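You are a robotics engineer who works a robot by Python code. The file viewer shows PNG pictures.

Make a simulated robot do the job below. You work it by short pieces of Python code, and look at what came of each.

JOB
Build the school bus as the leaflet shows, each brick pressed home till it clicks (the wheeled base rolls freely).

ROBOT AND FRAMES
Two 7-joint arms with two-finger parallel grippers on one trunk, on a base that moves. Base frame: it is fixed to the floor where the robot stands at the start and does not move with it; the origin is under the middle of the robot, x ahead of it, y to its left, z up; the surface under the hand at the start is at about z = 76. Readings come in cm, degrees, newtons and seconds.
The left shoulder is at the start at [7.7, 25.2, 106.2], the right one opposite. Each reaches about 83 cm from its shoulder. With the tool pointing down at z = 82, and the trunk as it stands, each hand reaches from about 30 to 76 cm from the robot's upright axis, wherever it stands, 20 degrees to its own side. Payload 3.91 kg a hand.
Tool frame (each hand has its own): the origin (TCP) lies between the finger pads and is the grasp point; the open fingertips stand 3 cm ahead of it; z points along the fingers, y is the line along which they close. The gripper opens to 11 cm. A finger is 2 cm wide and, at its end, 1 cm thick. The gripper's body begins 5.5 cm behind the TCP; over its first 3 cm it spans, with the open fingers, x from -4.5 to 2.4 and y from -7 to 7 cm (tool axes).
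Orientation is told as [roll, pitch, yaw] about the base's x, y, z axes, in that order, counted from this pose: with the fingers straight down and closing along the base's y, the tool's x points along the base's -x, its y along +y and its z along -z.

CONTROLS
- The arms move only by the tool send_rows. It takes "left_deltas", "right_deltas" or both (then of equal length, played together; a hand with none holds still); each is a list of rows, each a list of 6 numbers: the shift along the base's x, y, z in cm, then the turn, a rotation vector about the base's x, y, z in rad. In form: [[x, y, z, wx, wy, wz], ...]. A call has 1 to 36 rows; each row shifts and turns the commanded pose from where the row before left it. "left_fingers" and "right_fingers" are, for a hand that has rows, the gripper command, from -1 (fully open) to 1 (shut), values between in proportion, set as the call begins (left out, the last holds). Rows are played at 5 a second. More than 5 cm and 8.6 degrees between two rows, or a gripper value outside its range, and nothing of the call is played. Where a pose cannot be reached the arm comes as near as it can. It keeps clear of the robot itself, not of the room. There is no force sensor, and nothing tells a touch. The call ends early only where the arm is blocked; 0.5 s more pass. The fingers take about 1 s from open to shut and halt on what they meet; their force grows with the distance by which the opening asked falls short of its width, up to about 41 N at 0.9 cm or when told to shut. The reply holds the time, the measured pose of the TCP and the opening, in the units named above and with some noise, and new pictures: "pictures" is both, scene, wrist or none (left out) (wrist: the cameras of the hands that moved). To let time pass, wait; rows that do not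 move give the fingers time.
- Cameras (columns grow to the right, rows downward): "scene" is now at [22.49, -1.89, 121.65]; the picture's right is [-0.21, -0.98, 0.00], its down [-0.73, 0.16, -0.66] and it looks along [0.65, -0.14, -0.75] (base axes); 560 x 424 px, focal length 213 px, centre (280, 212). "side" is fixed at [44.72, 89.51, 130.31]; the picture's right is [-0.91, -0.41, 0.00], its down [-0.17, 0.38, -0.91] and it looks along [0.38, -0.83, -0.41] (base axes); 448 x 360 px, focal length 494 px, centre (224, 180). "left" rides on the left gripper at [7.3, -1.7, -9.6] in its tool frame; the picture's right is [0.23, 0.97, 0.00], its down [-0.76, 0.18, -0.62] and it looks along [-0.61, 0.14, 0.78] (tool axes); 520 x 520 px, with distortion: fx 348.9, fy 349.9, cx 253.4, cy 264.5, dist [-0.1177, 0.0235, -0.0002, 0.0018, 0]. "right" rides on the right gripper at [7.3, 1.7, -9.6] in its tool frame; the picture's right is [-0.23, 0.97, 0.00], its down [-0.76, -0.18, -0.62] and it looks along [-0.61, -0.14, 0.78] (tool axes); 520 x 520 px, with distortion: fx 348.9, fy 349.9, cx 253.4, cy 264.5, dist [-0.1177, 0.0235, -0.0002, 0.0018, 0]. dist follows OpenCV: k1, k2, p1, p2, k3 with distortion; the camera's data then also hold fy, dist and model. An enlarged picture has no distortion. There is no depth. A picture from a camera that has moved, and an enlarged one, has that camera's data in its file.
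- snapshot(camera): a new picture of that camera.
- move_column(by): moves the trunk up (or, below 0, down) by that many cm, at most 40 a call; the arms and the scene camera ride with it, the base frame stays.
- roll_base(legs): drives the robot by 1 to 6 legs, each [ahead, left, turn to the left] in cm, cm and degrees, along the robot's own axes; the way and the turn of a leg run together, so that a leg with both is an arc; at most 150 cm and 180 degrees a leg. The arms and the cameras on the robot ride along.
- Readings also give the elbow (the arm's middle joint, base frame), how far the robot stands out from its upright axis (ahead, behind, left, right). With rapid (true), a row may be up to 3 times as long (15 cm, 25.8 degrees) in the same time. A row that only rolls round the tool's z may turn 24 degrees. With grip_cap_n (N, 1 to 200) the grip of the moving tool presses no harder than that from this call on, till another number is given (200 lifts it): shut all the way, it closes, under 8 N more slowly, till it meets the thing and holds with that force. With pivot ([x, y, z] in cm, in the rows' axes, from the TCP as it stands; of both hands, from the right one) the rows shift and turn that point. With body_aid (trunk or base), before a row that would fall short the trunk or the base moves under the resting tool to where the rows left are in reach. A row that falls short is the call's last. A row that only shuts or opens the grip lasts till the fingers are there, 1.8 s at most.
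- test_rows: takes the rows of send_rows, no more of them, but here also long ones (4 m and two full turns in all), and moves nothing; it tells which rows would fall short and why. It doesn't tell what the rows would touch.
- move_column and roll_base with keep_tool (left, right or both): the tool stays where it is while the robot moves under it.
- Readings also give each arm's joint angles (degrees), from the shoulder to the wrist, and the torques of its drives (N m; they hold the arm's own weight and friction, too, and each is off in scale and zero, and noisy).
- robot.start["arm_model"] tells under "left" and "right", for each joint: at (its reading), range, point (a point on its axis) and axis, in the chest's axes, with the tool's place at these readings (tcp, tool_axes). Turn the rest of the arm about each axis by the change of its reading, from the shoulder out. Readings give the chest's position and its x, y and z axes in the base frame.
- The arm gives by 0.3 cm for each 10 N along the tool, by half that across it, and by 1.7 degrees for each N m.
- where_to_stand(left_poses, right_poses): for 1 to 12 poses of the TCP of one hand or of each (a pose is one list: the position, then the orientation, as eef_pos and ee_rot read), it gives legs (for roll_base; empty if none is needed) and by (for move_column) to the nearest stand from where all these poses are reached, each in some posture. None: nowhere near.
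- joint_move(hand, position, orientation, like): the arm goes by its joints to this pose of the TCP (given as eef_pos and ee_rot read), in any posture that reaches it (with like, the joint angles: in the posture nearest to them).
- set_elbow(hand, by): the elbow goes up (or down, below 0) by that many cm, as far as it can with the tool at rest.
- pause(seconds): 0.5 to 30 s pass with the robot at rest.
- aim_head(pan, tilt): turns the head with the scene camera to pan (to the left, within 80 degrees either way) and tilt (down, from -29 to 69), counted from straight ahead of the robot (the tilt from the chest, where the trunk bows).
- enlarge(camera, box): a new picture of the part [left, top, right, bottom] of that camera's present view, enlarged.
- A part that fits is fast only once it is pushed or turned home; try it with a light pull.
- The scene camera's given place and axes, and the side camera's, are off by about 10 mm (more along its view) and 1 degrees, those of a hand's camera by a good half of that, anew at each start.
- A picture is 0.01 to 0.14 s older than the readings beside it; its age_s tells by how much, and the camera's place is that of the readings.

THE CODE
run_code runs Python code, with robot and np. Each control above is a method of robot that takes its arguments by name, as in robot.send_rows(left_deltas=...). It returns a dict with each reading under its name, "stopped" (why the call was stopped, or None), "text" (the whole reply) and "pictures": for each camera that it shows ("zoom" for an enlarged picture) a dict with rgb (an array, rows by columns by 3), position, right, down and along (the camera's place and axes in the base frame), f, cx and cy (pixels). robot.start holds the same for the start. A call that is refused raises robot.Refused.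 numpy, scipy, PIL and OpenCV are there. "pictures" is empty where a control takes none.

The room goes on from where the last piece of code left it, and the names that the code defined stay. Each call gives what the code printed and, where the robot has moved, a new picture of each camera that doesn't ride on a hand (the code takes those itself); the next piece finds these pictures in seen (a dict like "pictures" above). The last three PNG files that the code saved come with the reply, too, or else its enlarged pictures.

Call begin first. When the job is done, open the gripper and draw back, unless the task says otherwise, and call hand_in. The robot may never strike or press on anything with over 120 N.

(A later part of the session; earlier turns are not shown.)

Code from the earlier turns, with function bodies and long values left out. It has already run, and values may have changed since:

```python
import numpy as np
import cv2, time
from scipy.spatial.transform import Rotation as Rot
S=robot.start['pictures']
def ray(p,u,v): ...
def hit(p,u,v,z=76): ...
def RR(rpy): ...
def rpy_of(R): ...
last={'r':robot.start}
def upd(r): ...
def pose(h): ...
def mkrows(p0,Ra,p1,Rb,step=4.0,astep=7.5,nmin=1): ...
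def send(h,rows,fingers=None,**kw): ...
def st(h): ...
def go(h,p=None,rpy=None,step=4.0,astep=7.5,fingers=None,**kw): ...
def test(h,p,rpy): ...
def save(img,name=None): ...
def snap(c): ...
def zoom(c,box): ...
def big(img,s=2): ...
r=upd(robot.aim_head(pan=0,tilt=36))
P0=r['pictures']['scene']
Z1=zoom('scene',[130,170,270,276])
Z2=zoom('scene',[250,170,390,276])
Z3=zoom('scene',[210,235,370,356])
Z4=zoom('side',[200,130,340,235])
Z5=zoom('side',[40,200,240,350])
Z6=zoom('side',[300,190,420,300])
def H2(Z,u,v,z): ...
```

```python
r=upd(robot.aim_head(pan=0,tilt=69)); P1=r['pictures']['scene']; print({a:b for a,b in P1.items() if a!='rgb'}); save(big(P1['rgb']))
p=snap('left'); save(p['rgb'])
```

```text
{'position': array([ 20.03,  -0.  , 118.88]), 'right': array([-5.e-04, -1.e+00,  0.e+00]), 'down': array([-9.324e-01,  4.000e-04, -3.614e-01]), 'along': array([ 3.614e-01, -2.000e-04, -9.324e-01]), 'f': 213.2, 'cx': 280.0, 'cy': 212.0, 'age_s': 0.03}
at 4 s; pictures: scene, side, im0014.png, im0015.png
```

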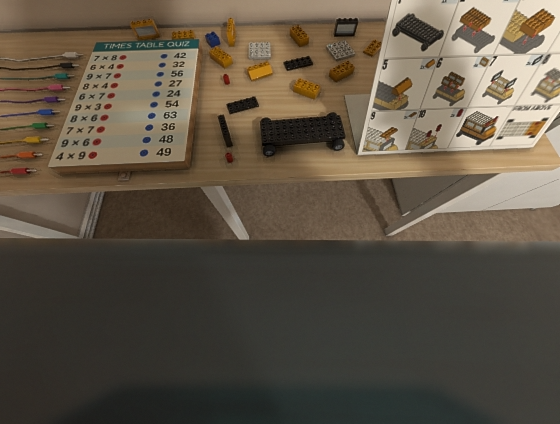

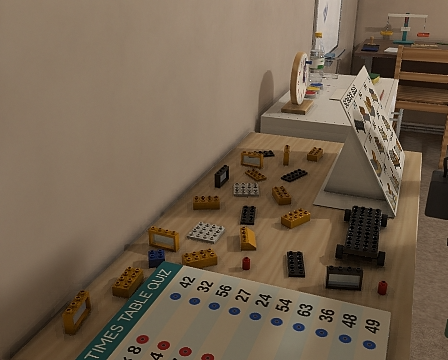

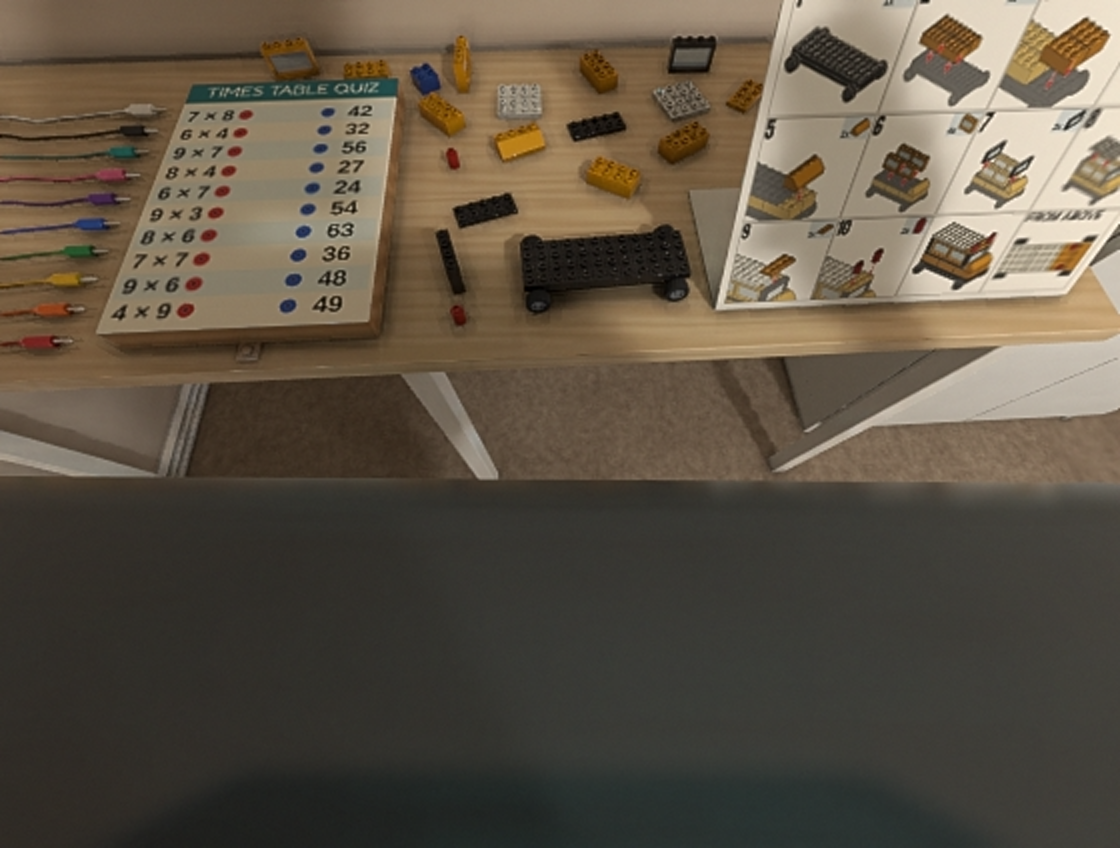

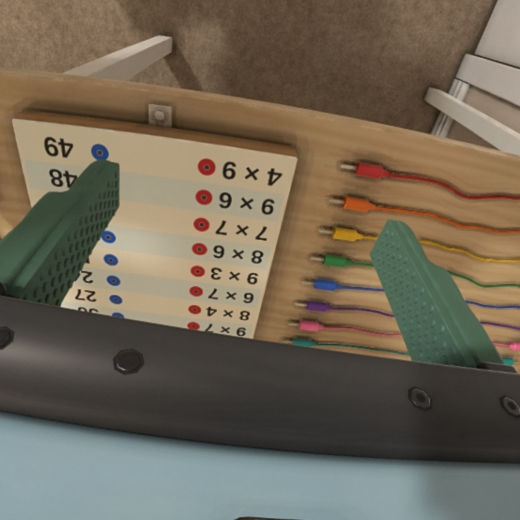

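```python
print(H2(P1,488,478,0),H2(P1,778,470,0),H2(P1,805,430,0),H2(P1,180,470,0))
print(H2(P0,233*2,414*2,0),H2(P0,416*2,398*2,0))
print(hit(p,168,45,0),hit(p,430,95,0))
print(hit(S['scene'],224,346,0),hit(S['scene'],372,301,0))
for h,pp,o in [('left',[93,15,82],[0,-30,0]),('left',[93,15,82],[0,-45,0]),('left',[93,15,82],[0,-60,0]),('left',[80,15,82],[0,0,0]),('left',[75,15,82],[0,0,0]),('left',[80,25,82],[0,0,0])]:
    print(h,pp,o,robot.where_to_stand(**{h+'_poses':[pp+o]})['text'].replace('\n',' '), '|', test(h,pp,o))
```

```text
[49.8 20.7  0. ] [ 52.1 -62.5   0. ] [ 64.3 -72.8   0. ] [ 52.2 109.2   0. ]
[47.2 20.2  0. ] [ 52.4 -60.9   0. ]
[47.93227291 20.46025403  0.        ] [4.25622353e+01 1.00510093e+02 1.42108547e-14]
[47.7360863  20.63801707  0.        ] [ 5.18995249e+01 -6.06971058e+01  1.42108547e-14]
left [93, 15, 82] [0, -30, 0] legs: [[22.5, -7.5, 0.0]] by: -10.0 | left hand would fall short: row 1 (row 1: joint 2 at its end (1 is at the shoulder); short by 27.2 cm and 13.0 degrees; no clear posture reaches the last pose from here; it does with the base 20.0 cm ahead and 0.0 to the left; with body_aid the robot looks for a place from which the rows are in reach)
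left [93, 15, 82] [0, -45, 0] legs: [[22.5, -7.5, 0.0]] by: 0.0 | left hand would fall short: row 1 (row 1: joint 2 at its end (1 is at the shoulder); short by 24.1 cm and 17.0 degrees; no clear posture reaches the last pose from here; it does with the base 10.0 cm ahead and 0.0 to the left and the trunk moved by -30.0; with body_aid the robot looks for a place from which the rows are in reach)
left [93, 15, 82] [0, -60, 0] legs: [[22.5, -7.5, 0.0]] by: 0.0 | left hand would fall short: row 1 (row 1: joint 2 at its end (1 is at the shoulder); short by 21.0 cm and 19.0 degrees; the last pose is in reach with the trunk moved by -25.0 cm; with body_aid the robot looks for a place from which the rows are in reach)
left [80, 15, 82] [0, 0, 0] legs: [[22.5, -7.5, 0.0]] by: 0.0 | left hand would fall short: row 1 (row 1: joint 2 at its end (1 is at the shoulder); short by 21.3 cm and 0.0 degrees; no clear posture reaches the last pose from here; it does with the base 20.0 cm ahead and 0.0 to the left; with body_aid the robot looks for a place from which the rows are in reach)
left [75, 15, 82] [0, 0, 0] legs: [[15.0, -7.5, 0.0]] by: -10.0 | left hand would fall short: row 1 (row 1: joint 2 at its end (1 is at the shoulder); short by 16.7 cm and 0.0 degrees; no clear posture reaches the last pose from here; it does with the base 10.0 cm ahead and 0.0 to the left; it does with the tool turned by [0.0, -30.0, 0.0] degrees about the base axes; with body_aid the robot looks for a place from which the rows are in reach)
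left [80, 25, 82] [0, 0, 0] legs: [[22.5, -7.5, 0.0]] by: 0.0 | left hand would fall short: row 1 (row 1: joint 2 at its end (1 is at the shoulder); short by 16.8 cm and 0.0 degrees; no clear posture reaches the last pose from here; it does with the base 20.0 cm ahead and 0.0 to the left; with body_aid the robot looks for a place from which the rows are in reach)
at 4 s; pictures: scene, side
```

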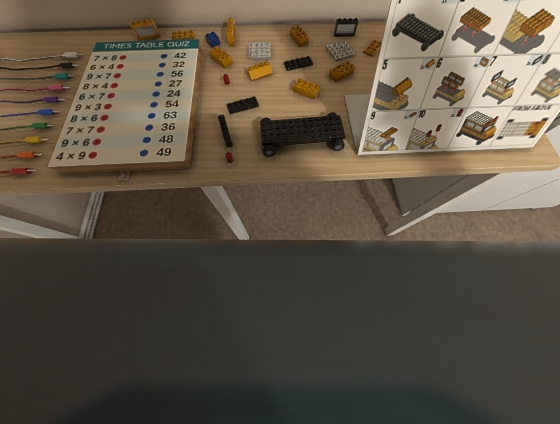

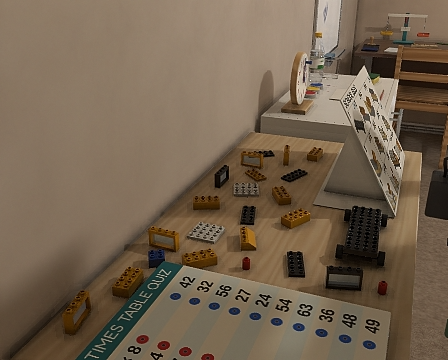

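```python
AM=robot.start['arm_model']
def fk_chest(h,q):
    m=AM[h]; R=np.eye(3); t=np.zeros(3); pts=[];axs=[]
    for i in range(7):
        a=np.array(m['axis'][i]); a/=np.linalg.norm(a); p=np.array(m['point'][i])
        pts.append(R@p+t); axs.append(R@a)
        Ri=Rot.from_rotvec(a*np.radians(q[i]-m['at'][i])).as_matrix()
        t=R@(p-Ri@p)+t; R=R@Ri
    return R@np.array(m['tcp'])+t, R@np.array(m['tool_axes']).T, np.array(pts), np.array(axs)
def chest(r=None):
    r=r or last['r']; return np.array(r['chest position']),np.array(r['chest axes']).T
def fk(h,q,ch=None):
    c,C=ch or chest(); p,R,pts,axs=fk_chest(h,q)
    return C@p+c,C@R,pts@C.T+c,axs@C.T
for h in ['left','right']:
    p,R,pts,axs=fk(h,last['r'][h+'_joint angles']); print(p,rpy_of(R)); print(pts.round(1)); st(h)
print(test('left',[38,43,103],[0,0,120]))
print(test('left',[38,43,103],[0,0,-120]))
print(test('left',[38,43,103],[0,0,90]))
```

```text
[ 40.04173939  43.81418927 103.1597584 ] [-0.04899509  0.04402879 -0.05408832]
[[  7.7  18.2 106.1]
 [  7.7  25.2 106.1]
 [  7.9  34.3 110.2]
 [ 11.4  55.2 120.4]
 [ 21.4  53.2 121.9]
 [ 40.1  43.8 122.2]
 [ 40.1  43.8 116.7]]
left [40.01, 43.77, 103.2] [0.0, 0.0, 0.0] w 11.01 q [28.9, 114.4, 15.4, 112.3, 116.9, -90.8, 26.5] t 4.3
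[ 36.02283053 -42.29174174 103.94041341] [ -0.12270218 -25.09419862  -0.05443813]
[[  7.7 -18.2 106.1]
 [  7.7 -25.2 106.1]
 [  7.8 -35.  104.1]
 [ 10.3 -58.2 101.5]
 [ 17.1 -54.7 108.4]
 [ 28.  -42.2 121.1]
 [ 30.3 -42.3 116.2]]
right [36.07, -42.22, 104.06] [-0.1, -25.0, -0.1] w 11.04 q [36.3, 78.5, 38.1, 134.3, 93.7, -109.4, 39.2] t 4.3
every row is in reach
every row is in reach
every row is in reach
at 4 s; pictures: scene, side
```

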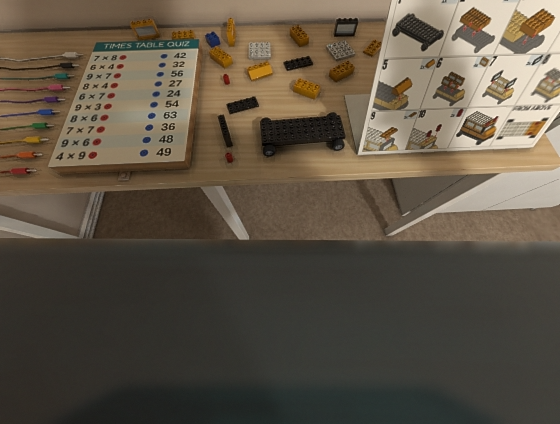

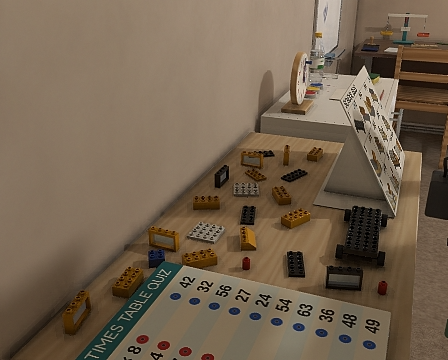

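```python
r=go('left',[38,43,104],[0,0,-135]); st('left')
p=snap('left'); save(big(p['rgb'][::-1,::-1],1.5)); PL1=p
```

```text
left [38.17, 43.25, 103.85] [0.0, -0.2, -135.4] w 11.01 q [24.5, 104.4, 29.2, 115.8, 112.7, -102.0, -102.4] t 8.2
at 8 s; pictures: scene, side, im0016.png
```

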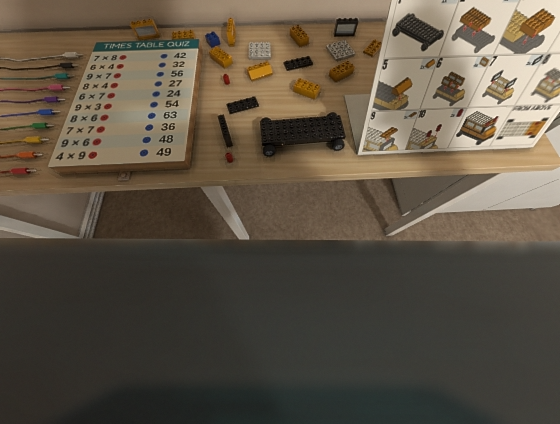

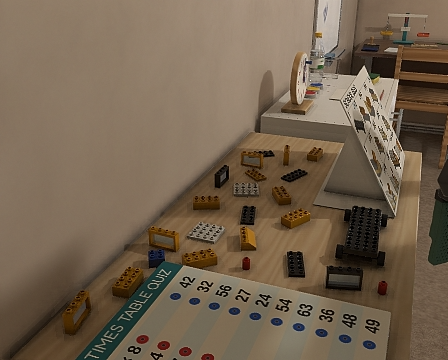

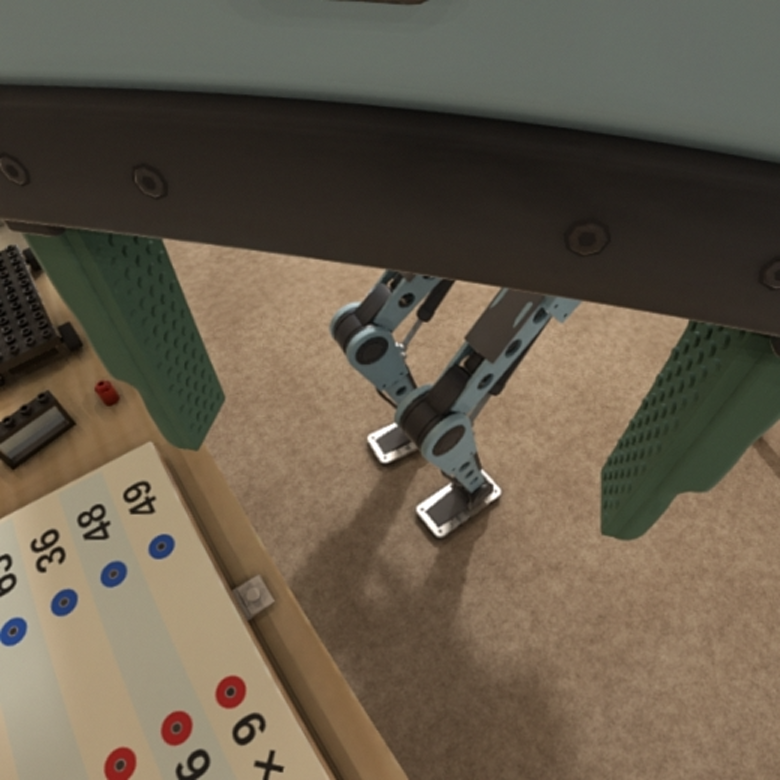

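```python
print(test('left',[36,40,104],[0,-35,-135]))
r=go('left',[36,40,104],[0,-35,-135]); st('left')
p=snap('left'); save(big(p['rgb'][::-1,::-1],1.5)); PL2=p
```

```text
every row is in reach
left [35.86, 39.91, 104.07] [0.0, -34.8, -134.8] w 11.01 q [13.2, 108.6, 28.8, 103.5, 142.1, -106.2, -107.0] t 9.5
at 10 s; pictures: scene, side, im0017.png
```

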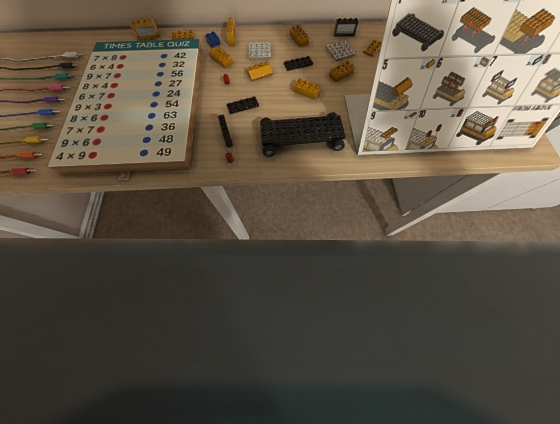

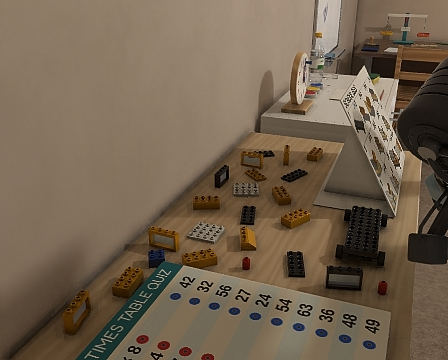

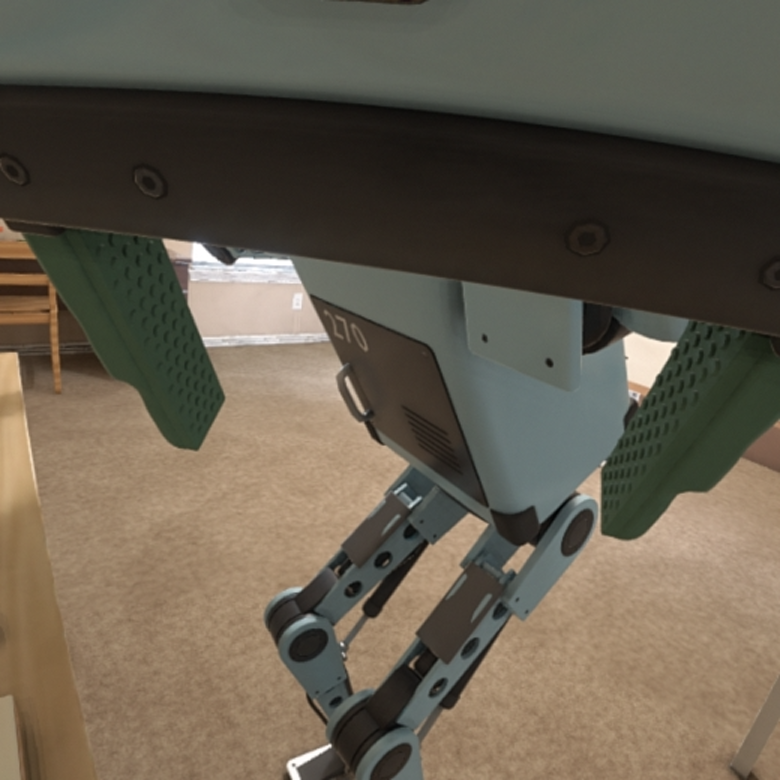

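```python
r=go('left',[40,35,104],[0,0,0]); st('left')
r=upd(robot.aim_head(pan=-75,tilt=40)); save(r['pictures']['scene']['rgb'])
r=upd(robot.aim_head(pan=75,tilt=40)); save(r['pictures']['scene']['rgb'])
r=upd(robot.aim_head(pan=0,tilt=48))
```

```text
left [40.15, 35.09, 104.09] [-0.1, 0.0, 0.3] w 11.01 q [25.7, 133.5, 14.9, 118.6, 131.4, -74.8, 31.6] t 13.8
at 20 s; pictures: scene, side, im0018.png, im0019.png
```

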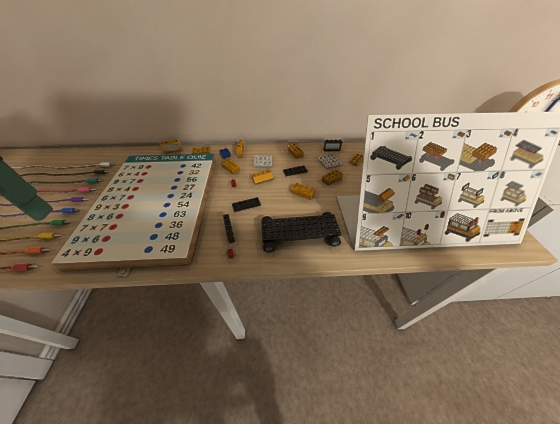

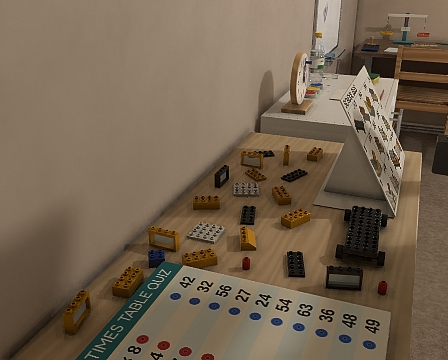

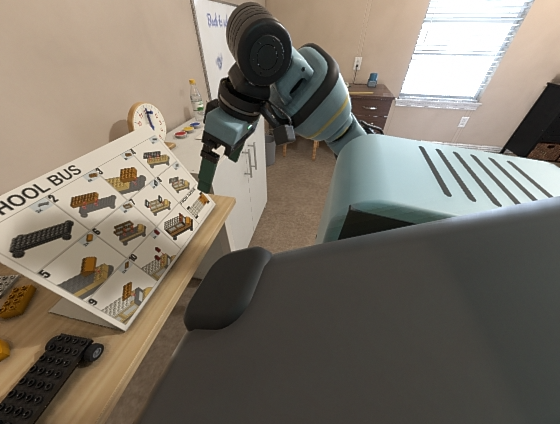

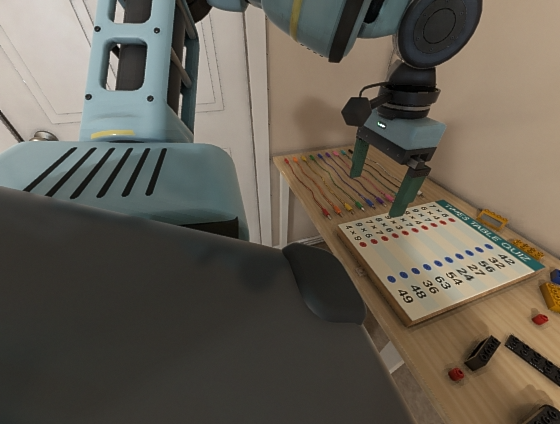

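```python
from scipy.optimize import least_squares
def ik(h,p,R,q0=None,ch=None,wq=0.002):
    if np.ndim(R)==1: R=RR(R)
    q0=np.array(last['r'][h+'_joint angles'] if q0 is None else q0,float)
    rg=np.array(AM[h]['range']); lo,hi=rg[:,0]+2,rg[:,1]-2
    def f(q):
        pp,RRr,_,_=fk(h,q,ch)
        return np.r_[pp-p,np.degrees(Rot.from_matrix(RRr@R.T).as_rotvec())*0.5,wq*(q-q0)]
    s=least_squares(f,np.clip(q0,lo+.1,hi-.1),bounds=(lo,hi))
    e=f(s.x); return s.x,np.linalg.norm(e[:3]),np.linalg.norm(e[3:6])*2
for pp,o in [([5,-50,65],[0,0,0]),([5,-50,65],[0,-30,0]),([0,-48,55],[0,0,0])]:
    q,e1,e2=ik('right',np.array(pp),o); print(q.round(0),e1,e2,fk('right',q)[2][3].round(0)); print(test('right',pp,o))
```

```text
[-43.  20.  44. 128.  52. -70. -18.] 0.0011318182169584368 0.002297503457401137 [-21. -39.  96.]
right hand would fall short: row 1 (row 1: joint 4, 6 at its end (1 is at the shoulder); short by 40.8 cm and 20.0 degrees; another posture of the arm reaches the last pose; with body_aid the robot looks for a place from which the rows are in reach)
[-27.  -6.  61. 120.  73. -66. -62.] 0.0013462828235637763 0.0030090620262128486 [-20. -24.  88.]
right hand would fall short: row 1 (row 1: joint 4, 6 at its end (1 is at the shoulder); short by 43.1 cm and 4.0 degrees; another posture of the arm reaches the last pose; with body_aid the robot looks for a place from which the rows are in reach)
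[-45.  29.  23. 114.  43. -45. -10.] 0.0010066694512692062 0.0025095063350069006 [-19. -42.  97.]
right hand would fall short: row 1 (row 1: joint 4, 6 at its end (1 is at the shoulder); short by 52.5 cm and 21.0 degrees; another posture of the arm reaches the last pose; with body_aid the robot looks for a place from which the rows are in reach)
at 20 s; pictures: scene, side
```

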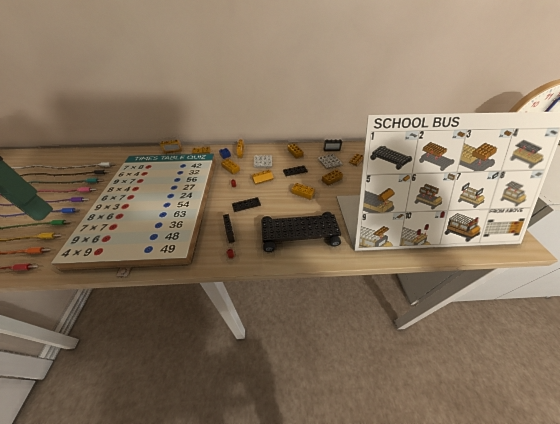

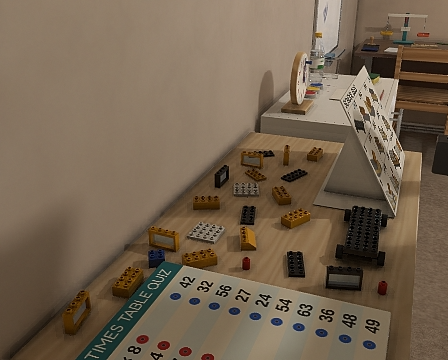

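```python
def jpath(h,q1,n=8,q0=None):
    q0=np.array(last['r'][h+'_joint angles'] if q0 is None else q0)
    for s in np.linspace(0,1,n):
        p,R,pts,_=fk(h,q0+(q1-q0)*s); print(round(s,2),'tip',(p+3*R[:,2]).round(0),'wrist',pts[5].round(0),'elbow',pts[3].round(0))
def jm(h,p,o,like=None):
    if np.ndim(o)==2: o=rpy_of(o)
    a=dict(hand=h,position=[float(x) for x in p],orientation=[float(x) for x in o])
    if like is not None: a['like']=[float(x) for x in like]
    r=upd(robot.joint_move(**a))
    if r['stopped']: print('STOPPED',r['stopped'])
    return r
q,e1,e2=ik('right',np.array([0,-48,55.]),[0,0,0]); jpath('right',q)
r=jm('right',[0,-48,55],[0,0,0],q); print(r['text'])
```

```text
0.0 tip [ 37. -42. 101.] wrist [ 28. -42. 121.] elbow [ 10. -58. 101.]
0.14 tip [ 40. -42.  94.] wrist [ 32. -45. 114.] elbow [  9. -57.  97.]
0.29 tip [ 40. -43.  85.] wrist [ 33. -47. 105.] elbow [  6. -56.  93.]
0.43 tip [ 38. -44.  76.] wrist [ 31. -49.  96.] elbow [  1. -54.  91.]
0.57 tip [ 33. -46.  67.] wrist [ 27. -50.  88.] elbow [ -4. -52.  90.]
0.71 tip [ 24. -47.  59.] wrist [ 20. -50.  81.] elbow [-10. -49.  90.]
0.86 tip [ 13. -48.  54.] wrist [ 10. -49.  76.] elbow [-15. -46.  93.]
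1.0 tip [  0. -48.  52.] wrist [  0. -48.  74.] elbow [-19. -42.  97.]
time_s: 24.0
left_eef_pos: [40.26, 35.0, 103.97]
left_ee_rot: [-0.2, 0.0, 0.0]
left_grip_width: 11.01
left_joint angles: [25.3, 133.5, 14.8, 118.7, 131.3, -74.4, 31.5]
left_joint torques: [8.27, 11.57, 3.66, -3.44, -0.12, 0.17, -0.1]
left_elbow: [12.98, 48.75, 129.23]
right_eef_pos: [-0.06, -48.03, 55.06]
right_ee_rot: [-0.1, 0.0, 0.1]
right_grip_width: 11.04
right_joint angles: [-45.2, 29.7, 22.8, 113.1, 42.9, -44.4, -9.5]
right_joint torques: [-9.08, 3.56, 3.31, 2.39, 0.0, -0.09, 0.04]
right_elbow: [-19.33, -42.72, 97.85]
trunk travel left (down, up): [-32.5, 18.9]
robot x, y, heading: [0.1, 0.27, 0.0]
stands out: [45.3, 31.1, 56.9, 55.0]
chest position: [6.07, -0.05, 107.45]
chest axes: [[0.8466, 0.0, -0.5323], [0.0, 1.0, 0.0], [0.5323, 0.0, 0.8466]]
head pan, tilt: [0.1, 48.1]
at 24 s; pictures: scene, side
```

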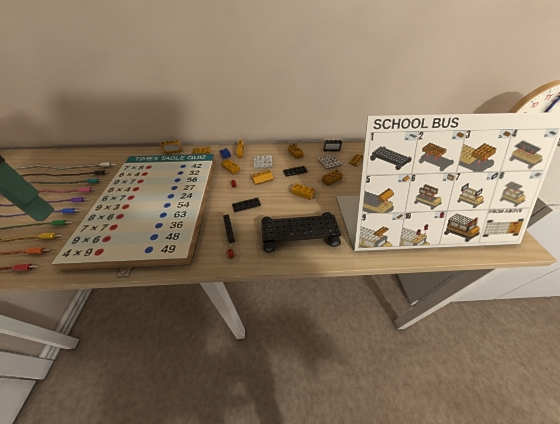

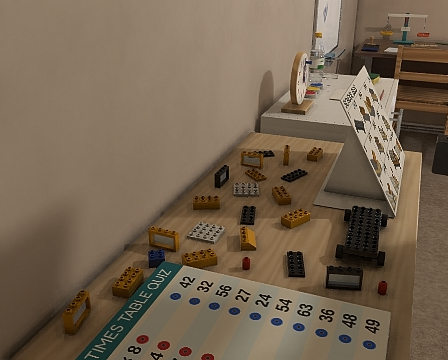

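```python
TR={}
def trunk(by,**kw):
    r=upd(robot.move_column(by=by,**kw))
    if r['stopped']: print('STOPPED',r['stopped'])
    c,C=chest(); print('chest',c,'pitch',np.degrees(np.arcsin(-C[2,0])).round(1),r['trunk travel left (down, up)'],r['stands out'],r['robot x, y, heading']); TR[round(c[2])]=(c,C)
    return r
trunk(-10); st('left'); p=snap('scene'); print(p['position'])
trunk(20); st('left'); p=snap('scene'); print(p['position'])
trunk(8); st('left'); p=snap('scene'); print(p['position']); P2=p
Z7=zoom('scene',[250,110,400,224]); save(big(Z7['rgb']))
```

```text
chest [7.940e+00 5.000e-02 9.773e+01] pitch 37.6 [-22.5, 28.9] [45.4, 32.3, 60.3, 55.0] [0.1, 0.27, 0.0]
left [40.15, 34.92, 94.05] [-0.2, 0.1, 0.1] w 11.01 q [30.7, 124.1, 21.6, 122.2, 125.5, -82.2, 38.6] t 25.8
[2.5620e+01 1.0000e-02 1.1144e+02]
chest [ 3.9800e+00 -5.0000e-02  1.1691e+02] pitch 24.4 [-42.5, 8.9] [45.4, 28.1, 58.7, 55.4] [0.1, 0.27, 0.0]
left [40.16, 35.09, 114.0] [0.0, 0.2, 0.1] w 11.01 q [9.8, 128.1, 25.1, 114.7, 126.4, -80.7, 35.2] t 28.8
[1.9150e+01 3.0000e-02 1.3234e+02]
chest [-6.000e-01  6.000e-02  1.254e+02] pitch 9.7 [-50.5, 0.9] [45.5, 28.4, 56.8, 56.0] [0.1, 0.27, 0.0]
left [40.25, 34.95, 121.84] [0.0, 0.3, 0.2] w 11.01 q [-13.9, 132.8, 27.7, 106.2, 127.1, -77.9, 31.4] t 30.3
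[1.140e+01 3.000e-02 1.421e+02]
at 30 s; pictures: scene, side, im0020.png
```

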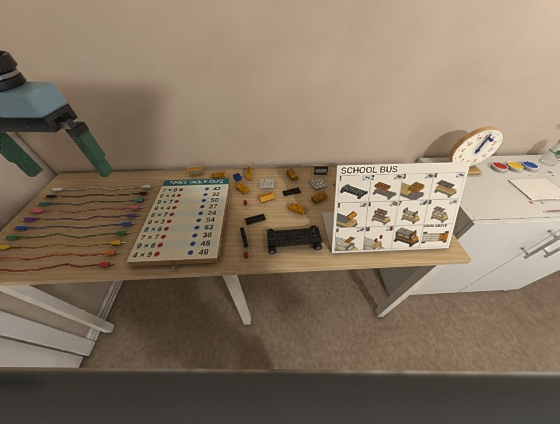

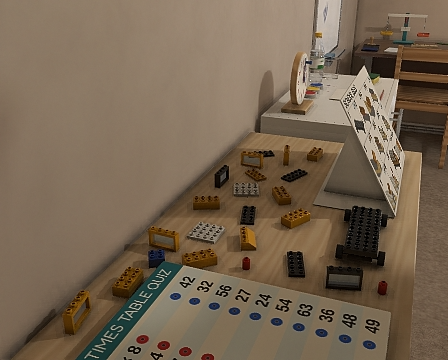

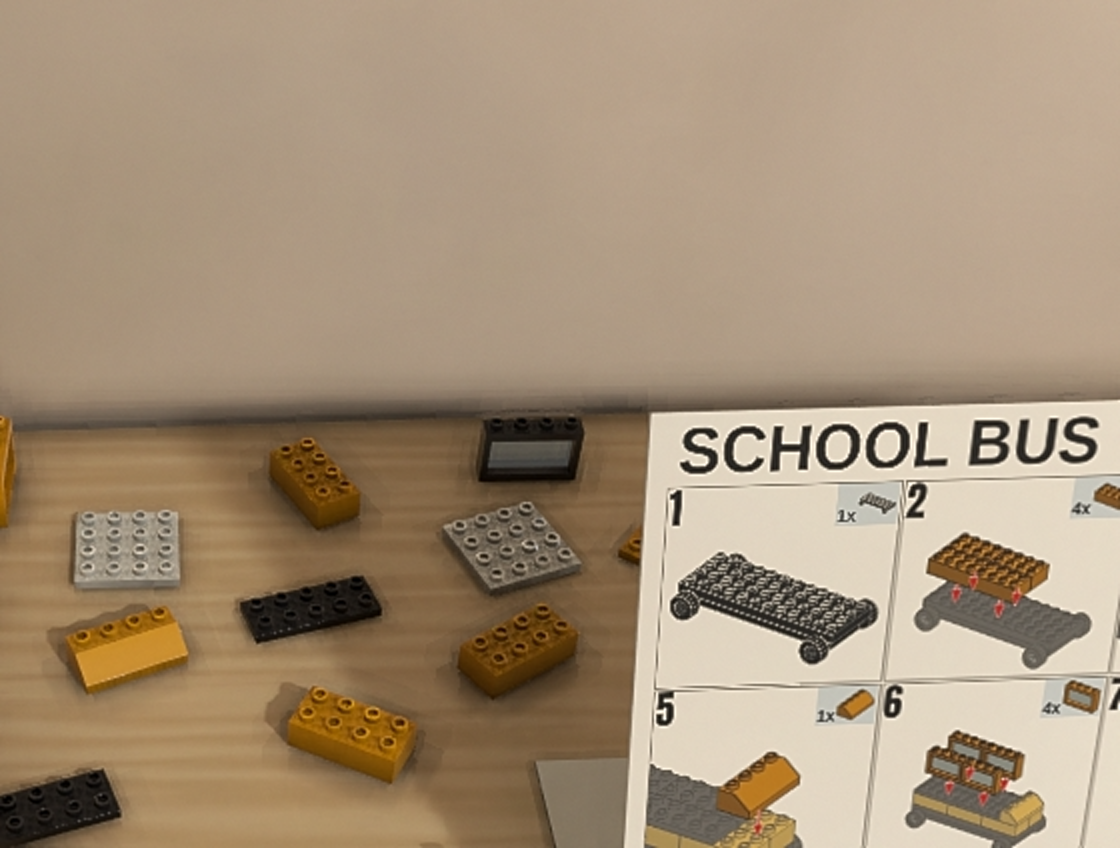

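```python
def tri(rays):
    A=np.zeros((3,3));b=np.zeros(3)
    for o,d in rays:
        M=np.eye(3)-np.outer(d,d);A+=M;b+=M@o
    return np.linalg.solve(A,b)
print('leaf top left',tri([ray(Z2,886/2,53/2),ray(Z7,651/2,413/2),ray(S['scene'],309,106),ray(S['side'],363,77)]), tri([ray(Z2,886/2,53/2),ray(Z7,651/2,413/2)]))
trunk(-10)
def roll(legs,**kw):
    r=upd(robot.roll_base(legs=[[float(x) for x in l] for l in legs],**kw))
    if r['stopped']: print('STOPPED',r['stopped'])
    print('robot',r['robot x, y, heading'],'chest',r['chest position']); return r
r=roll([[10,-8,0]]); print(r['text'])
print(test('left',[54,0,98],[0,0,0]))
```

```text
leaf top left [ 60.55912393 -15.60047568 106.15708136] [ 66.22310764 -17.65098382 102.54537945]
chest [4.4500e+00 2.0000e-02 1.1519e+02] pitch 26.2 [-40.5, 10.9] [45.3, 28.9, 59.7, 55.9] [0.1, 0.27, 0.0]
robot [10.64, -7.94, 0.0] chest [14.8, -8.01, 115.09]
time_s: 33.9
left_eef_pos: [50.43, 27.04, 111.88]
left_ee_rot: [0.0, 0.0, 0.4]
left_grip_width: 11.01
left_joint angles: [10.6, 125.1, 28.2, 116.0, 124.3, -83.0, 37.5]
left_joint torques: [9.03, 12.24, 3.86, -2.64, -0.18, 0.09, -0.12]
left_elbow: [24.61, 43.56, 133.07]
right_eef_pos: [10.42, -55.91, 62.83]
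right_ee_rot: [0.0, 0.1, 0.1]
right_grip_width: 11.04
right_joint angles: [-54.9, 42.8, 16.6, 113.9, 38.8, -37.7, 7.9]
right_joint torques: [-7.24, 3.57, 2.12, 2.34, 0.1, -0.1, -0.03]
right_elbow: [-6.46, -56.5, 107.67]
trunk travel left (down, up): [-40.6, 10.9]
robot x, y, heading: [10.64, -7.94, 0.0]
stands out: [45.4, 28.8, 59.7, 55.9]
chest position: [14.8, -8.01, 115.09]
chest axes: [[0.8968, 0.0027, -0.4424], [-0.0027, 1.0, 0.0005], [0.4424, 0.0007, 0.8968]]
head pan, tilt: [0.1, 48.1]
left hand would fall short: row 1 (row 1: joint 2 at its end (1 is at the shoulder); short by 3.6 cm and 0.0 degrees; another posture of the arm reaches the last pose; with body_aid the robot looks for a place from which the rows are in reach)
at 34 s; pictures: scene, side
```

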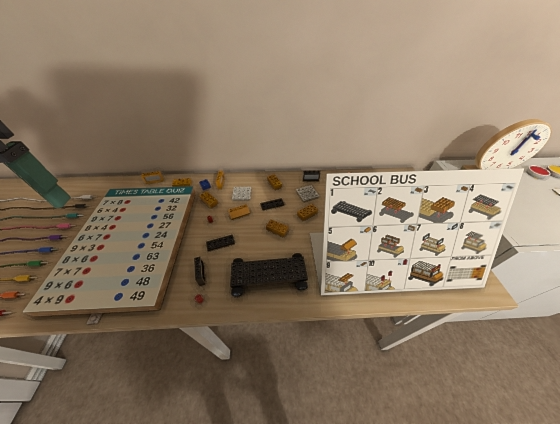

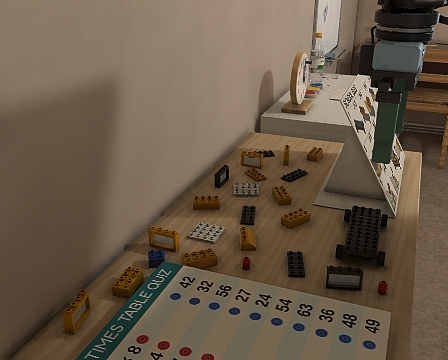

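```python
def margin(h,q):
    rg=np.array(AM[h]['range']); return np.minimum(q-rg[:,0],rg[:,1]-q)
def postures(h,p,o,n=25,ch=None,seed=0):
    rng=np.random.default_rng(seed); rg=np.array(AM[h]['range']); out=[]
    for i in range(n):
        q0=rng.uniform(rg[:,0]*.8+rg[:,1]*.2,rg[:,0]*.2+rg[:,1]*.8)
        q,e1,e2=ik(h,np.array(p,float),o,q0,ch)
        if e1<.05 and e2<.1: out.append(q)
    out.sort(key=lambda q:-margin(h,q).min()); return out
for pp in [[56,0,83],[56,0,98]]:
    print(pp)
    for q in postures('left',pp,[0,0,0])[:10]: print(q.round(0),margin('left',q).min().round(0),fk('left',q)[2][3].round(0))
```

```text
[56, 0, 83]
[ 113.   24. -107.  103.  -97.   73. -100.] 40.0 [ 48.  28. 111.]
[ 109.   25. -102.  103. -100.   77. -101.] 38.0 [ 48.  29. 110.]
[106.  26. -98. 103.  78. -80.  79.] 35.0 [ 47.  29. 108.]
[ 100.   26.  -91.  103. -106.   86. -103.] 29.0 [ 46.  29. 105.]
[ 124.   20. -121.  103.   91.  -61.   81.] 26.0 [ 49.  26. 117.]
[  96.   26.  -86.  103. -109.   89. -104.] 26.0 [ 46.  29. 103.]
[  71.   18.  -55.  103.   49. -112.   63.] 3.0 [41. 25. 93.]
[  71.   18.  -55.  103.   49. -112.   63.] 3.0 [41. 25. 92.]
[  70.   17.  -53.  103.   47. -113.   62.] 2.0 [40. 25. 92.]
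[  70.   17.  -53.  103.   47. -113.   62.] 2.0 [40. 25. 92.]
[56, 0, 98]
[ 139.   23. -113.  107.  107.  -72.   76.] 31.0 [ 46.  28. 125.]
[ 126.   27.  -97.  106.  -82.   85. -101.] 30.0 [ 47.  29. 119.]
[ 121.   27.  -91.  106.  -85.   90. -101.] 25.0 [ 47.  30. 117.]
[121.  27. -91. 107.  95. -90.  79.] 25.0 [ 47.  30. 117.]
[ 110.   26.  -78.  106.  -93.  101. -100.] 14.0 [ 48.  29. 111.]
[ 110.   26.  -77.  106.  -93.  101. -100.] 14.0 [ 48.  29. 111.]
[  98.   22.  -63.  107.   78. -113.   78.] 2.0 [ 47.  27. 106.]
[  98.   22.  -63.  107.   78. -113.   78.] 2.0 [ 47.  27. 106.]
[  98.   22.  -63.  107.   78. -113.   78.] 2.0 [ 47.  27. 106.]
[  98.   22.  -63.  107.   78. -113.   78.] 2.0 [ 47.  27. 106.]
at 34 s; pictures: none, as the robot has not moved
```

```python
q,e1,e2=ik('left',np.array([52,25,110.]),[0,0,0],[139,23,-113,107,107,-72,76]); print(q.round(0),e1,e2)
jpath('left',q,11)
```

```text
[ 155.   65. -110.  116.  111.  -97.   49.] 0.0005172412089165642 0.0005130920365711818
0.0 tip [ 50.  27. 109.] wrist [ 50.  27. 131.] elbow [ 24.  44. 133.]
0.1 tip [ 49.  32. 110.] wrist [ 48.  33. 131.] elbow [ 20.  46. 131.]
0.2 tip [ 47.  35. 109.] wrist [ 45.  38. 130.] elbow [ 16.  48. 128.]
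0.3 tip [ 46.  36. 107.] wrist [ 44.  41. 128.] elbow [ 15.  49. 124.]
0.4 tip [ 46.  35. 105.] wrist [ 44.  42. 126.] elbow [ 15.  50. 120.]
0.5 tip [ 47.  33. 104.] wrist [ 46.  42. 124.] elbow [ 17.  51. 117.]
0.6 tip [ 48.  31. 103.] wrist [ 48.  39. 123.] elbow [ 20.  50. 115.]
0.7 tip [ 50.  28. 103.] wrist [ 50.  36. 123.] elbow [ 23.  50. 115.]
0.8 tip [ 51.  26. 104.] wrist [ 51.  32. 125.] elbow [ 27.  49. 116.]
0.9 tip [ 51.  25. 105.] wrist [ 52.  28. 127.] elbow [ 29.  48. 120.]
1.0 tip [ 52.  25. 107.] wrist [ 52.  25. 129.] elbow [ 30.  46. 124.]
at 34 s; pictures: none, as the robot has not moved
```

```python
r=jm('left',[52,25,110],[0,0,0],q); st('left')
r=go('left',[56,2,91],[0,0,0]); st('left'); print(r['left_elbow'])
p=snap('left'); save(big(p['rgb'],1.5)); print({a:b for a,b in p.items() if a!='rgb'})
r=robot.enlarge(camera='left',box=[120,60,380,320]); print(r['text']); print(r.keys()); z=r['pictures']['zoom']; print({a:b for a,b in z.items() if a!='rgb'}); save(big(z['rgb'],1.5))
```

```text
left [52.05, 24.89, 109.95] [-0.2, 0.0, 0.0] w 11.01 q [124.2, 65.9, -80.7, 116.0, 102.8, -105.0, 51.9] t 39.7
left [55.89, 2.14, 90.94] [0.4, -0.1, 0.0] w 11.01 q [107.5, 29.6, -92.3, 106.5, 82.6, -86.5, 77.2] t 41.9
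[46.29, 31.15, 112.11]
{'position': array([ 48.6 ,   0.44, 100.32]), 'right': array([-0.228 ,  0.9736,  0.0028]), 'down': array([0.7616, 0.1765, 0.6234]), 'along': array([ 0.6065,  0.1442, -0.7819]), 'f': 348.9, 'cx': 253.4, 'cy': 264.5, 'fy': 349.9, 'dist': array([-0.1177,  0.0235, -0.0002,  0.0018,  0.    ]), 'model': 'radial', 'age_s': 0.032}
1.89 times; it has an f, cx and cy of its own
dict_keys(['stopped', 'text', '1.89 times; it has an f, cx and cy of its own', 'pictures'])
{'position': array([ 48.6 ,   0.44, 100.32]), 'right': array([-0.228 ,  0.9736,  0.0028]), 'down': array([0.7616, 0.1765, 0.6234]), 'along': array([ 0.6065,  0.1442, -0.7819]), 'f': 658.3, 'cx': 268.1, 'cy': 411.0, 'age_s': 0.032}
at 42 s; pictures: scene, side, im0021.png, im0022.png
```

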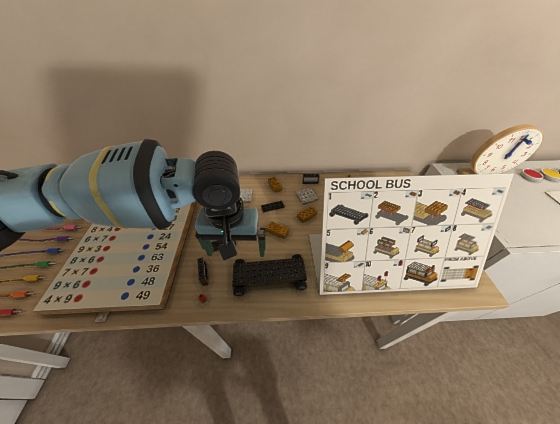

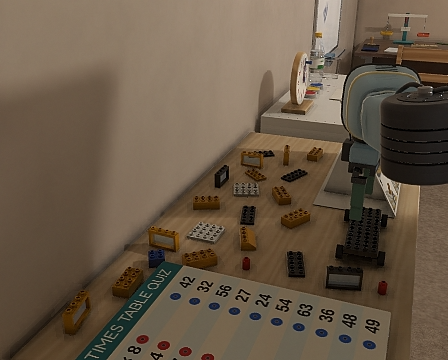

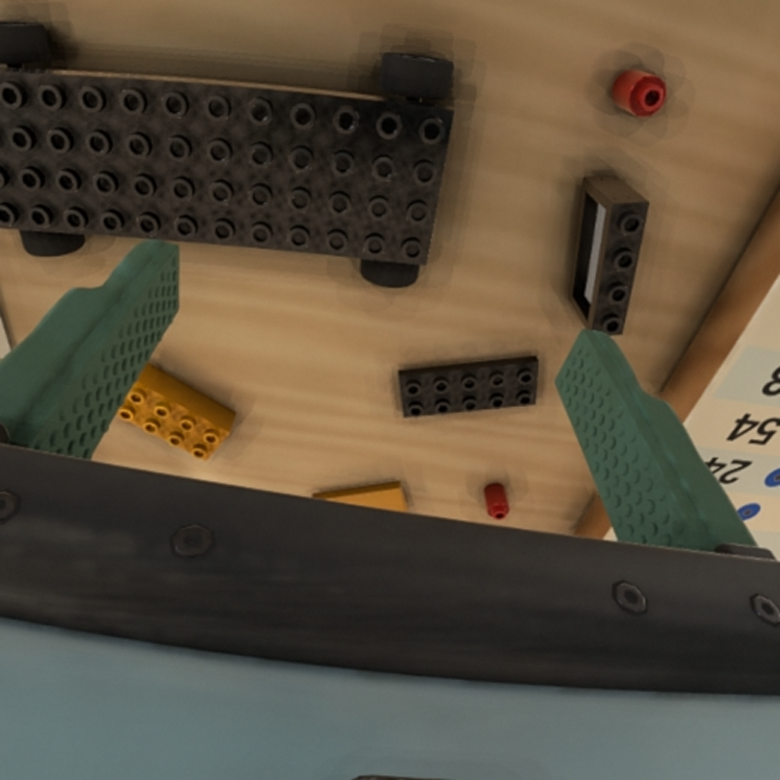

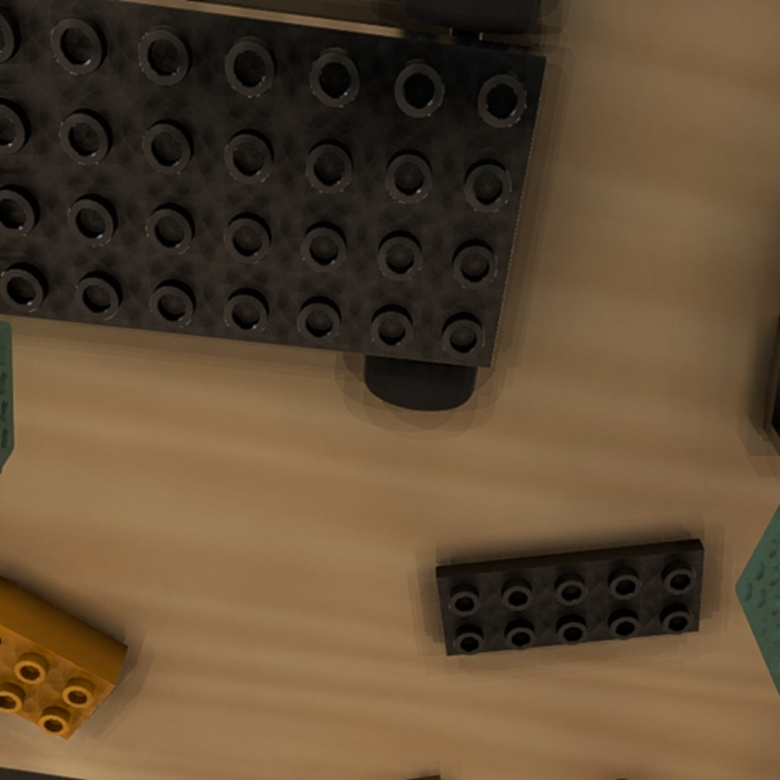

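```python
import pickle
def T_of(R,p):
    T=np.eye(4);T[:3,:3]=R;T[:3,3]=p;return T
def orth(R):
    u,s,vt=np.linalg.svd(R);return u@vt
def Tgiven(p): return T_of(orth(np.c_[p['right'],p['down'],p['along']]),p['position'])
def Tv(v): return T_of(Rot.from_rotvec(v[3:6]).as_matrix(),v[:3])
CAL={'left':np.zeros(6),'right':np.zeros(6),'scene':np.zeros(6),'side':np.zeros(6)}
FS={'left':1.,'right':1.,'scene':1.,'side':1.}
def snap(c):
    p=robot.snapshot(camera=c)['pictures'][c]; p['cam']=c; return p
def zoom(c,box):
    p=robot.enlarge(camera=c,box=[int(round(b)) for b in box])['pictures']['zoom']; p['cam']=c; return p
def Tcam(p,cal=None): return Tgiven(p)@Tv(CAL[p['cam']] if cal is None else cal)
def projc(p,Xc):
    x=Xc[...,0]/Xc[...,2];y=Xc[...,1]/Xc[...,2]
    if p.get('dist') is not None:
        k1,k2,p1,p2,k3=p['dist'];r2=x*x+y*y;s=1+k1*r2+k2*r2**2+k3*r2**3
        x,y=x*s+2*p1*x*y+p2*(r2+2*x*x),y*s+p1*(r2+2*y*y)+2*p2*x*y
    return np.stack([p['f']*x+p['cx'],p.get('fy',p['f'])*y+p['cy']],-1)
def proj(p,X,cal=None):
    T=Tcam(p,cal); return projc(p,(np.asarray(X,float)-T[:3,3])@T[:3,:3])
def rayc(p,u,v):
    q=dict(p);T=Tcam(p);q.update(position=T[:3,3],right=T[:3,0],down=T[:3,1],along=T[:3,2]);return ray(q,u,v)
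def hitc(p,u,v,z):
    o,d=rayc(p,u,v); return o+d*(z-o[2])/d[2]
def xf(T,X): return np.asarray(X,float)@T[:3,:3].T+T[:3,3]
def Tpl(x,y,z,yaw): return T_of(Rot.from_euler('z',yaw,degrees=True).as_matrix(),[x,y,z])
def rect(p,T,xr,yr,res=50,z=0):
    xs=np.arange(xr[0],xr[1],1/res);ys=np.arange(yr[1],yr[0],-1/res)
    X,Y=np.meshgrid(xs,ys);uv=proj(p,xf(T,np.stack([X,Y,np.full_like(X,z)],-1))).astype(np.float32)
    return cv2.remap(p['rgb'],uv[...,0],uv[...,1],cv2.INTER_LINEAR)
def gam(img,g=0.6): return (255*(img/255.)**g).astype(np.uint8)
z=zoom('left',[220,80,307,167]); save(big(gam(z['rgb']),1.5)); print(z['f'])
p=snap('left')
for uv in [(432,129),(414,247),(11,95),(7,215)]: print(hitc(p,uv[0]/1.5,uv[1]/1.5,79.5))
```

```text
1962.2
[52.01794508  3.26197429 79.5       ]
[56.6609719  3.8384361 79.5      ]
[ 53.88394527 -12.45599488  79.5       ]
[ 58.77302479 -13.37253476  79.5       ]
at 42 s; pictures: im0023.png
```

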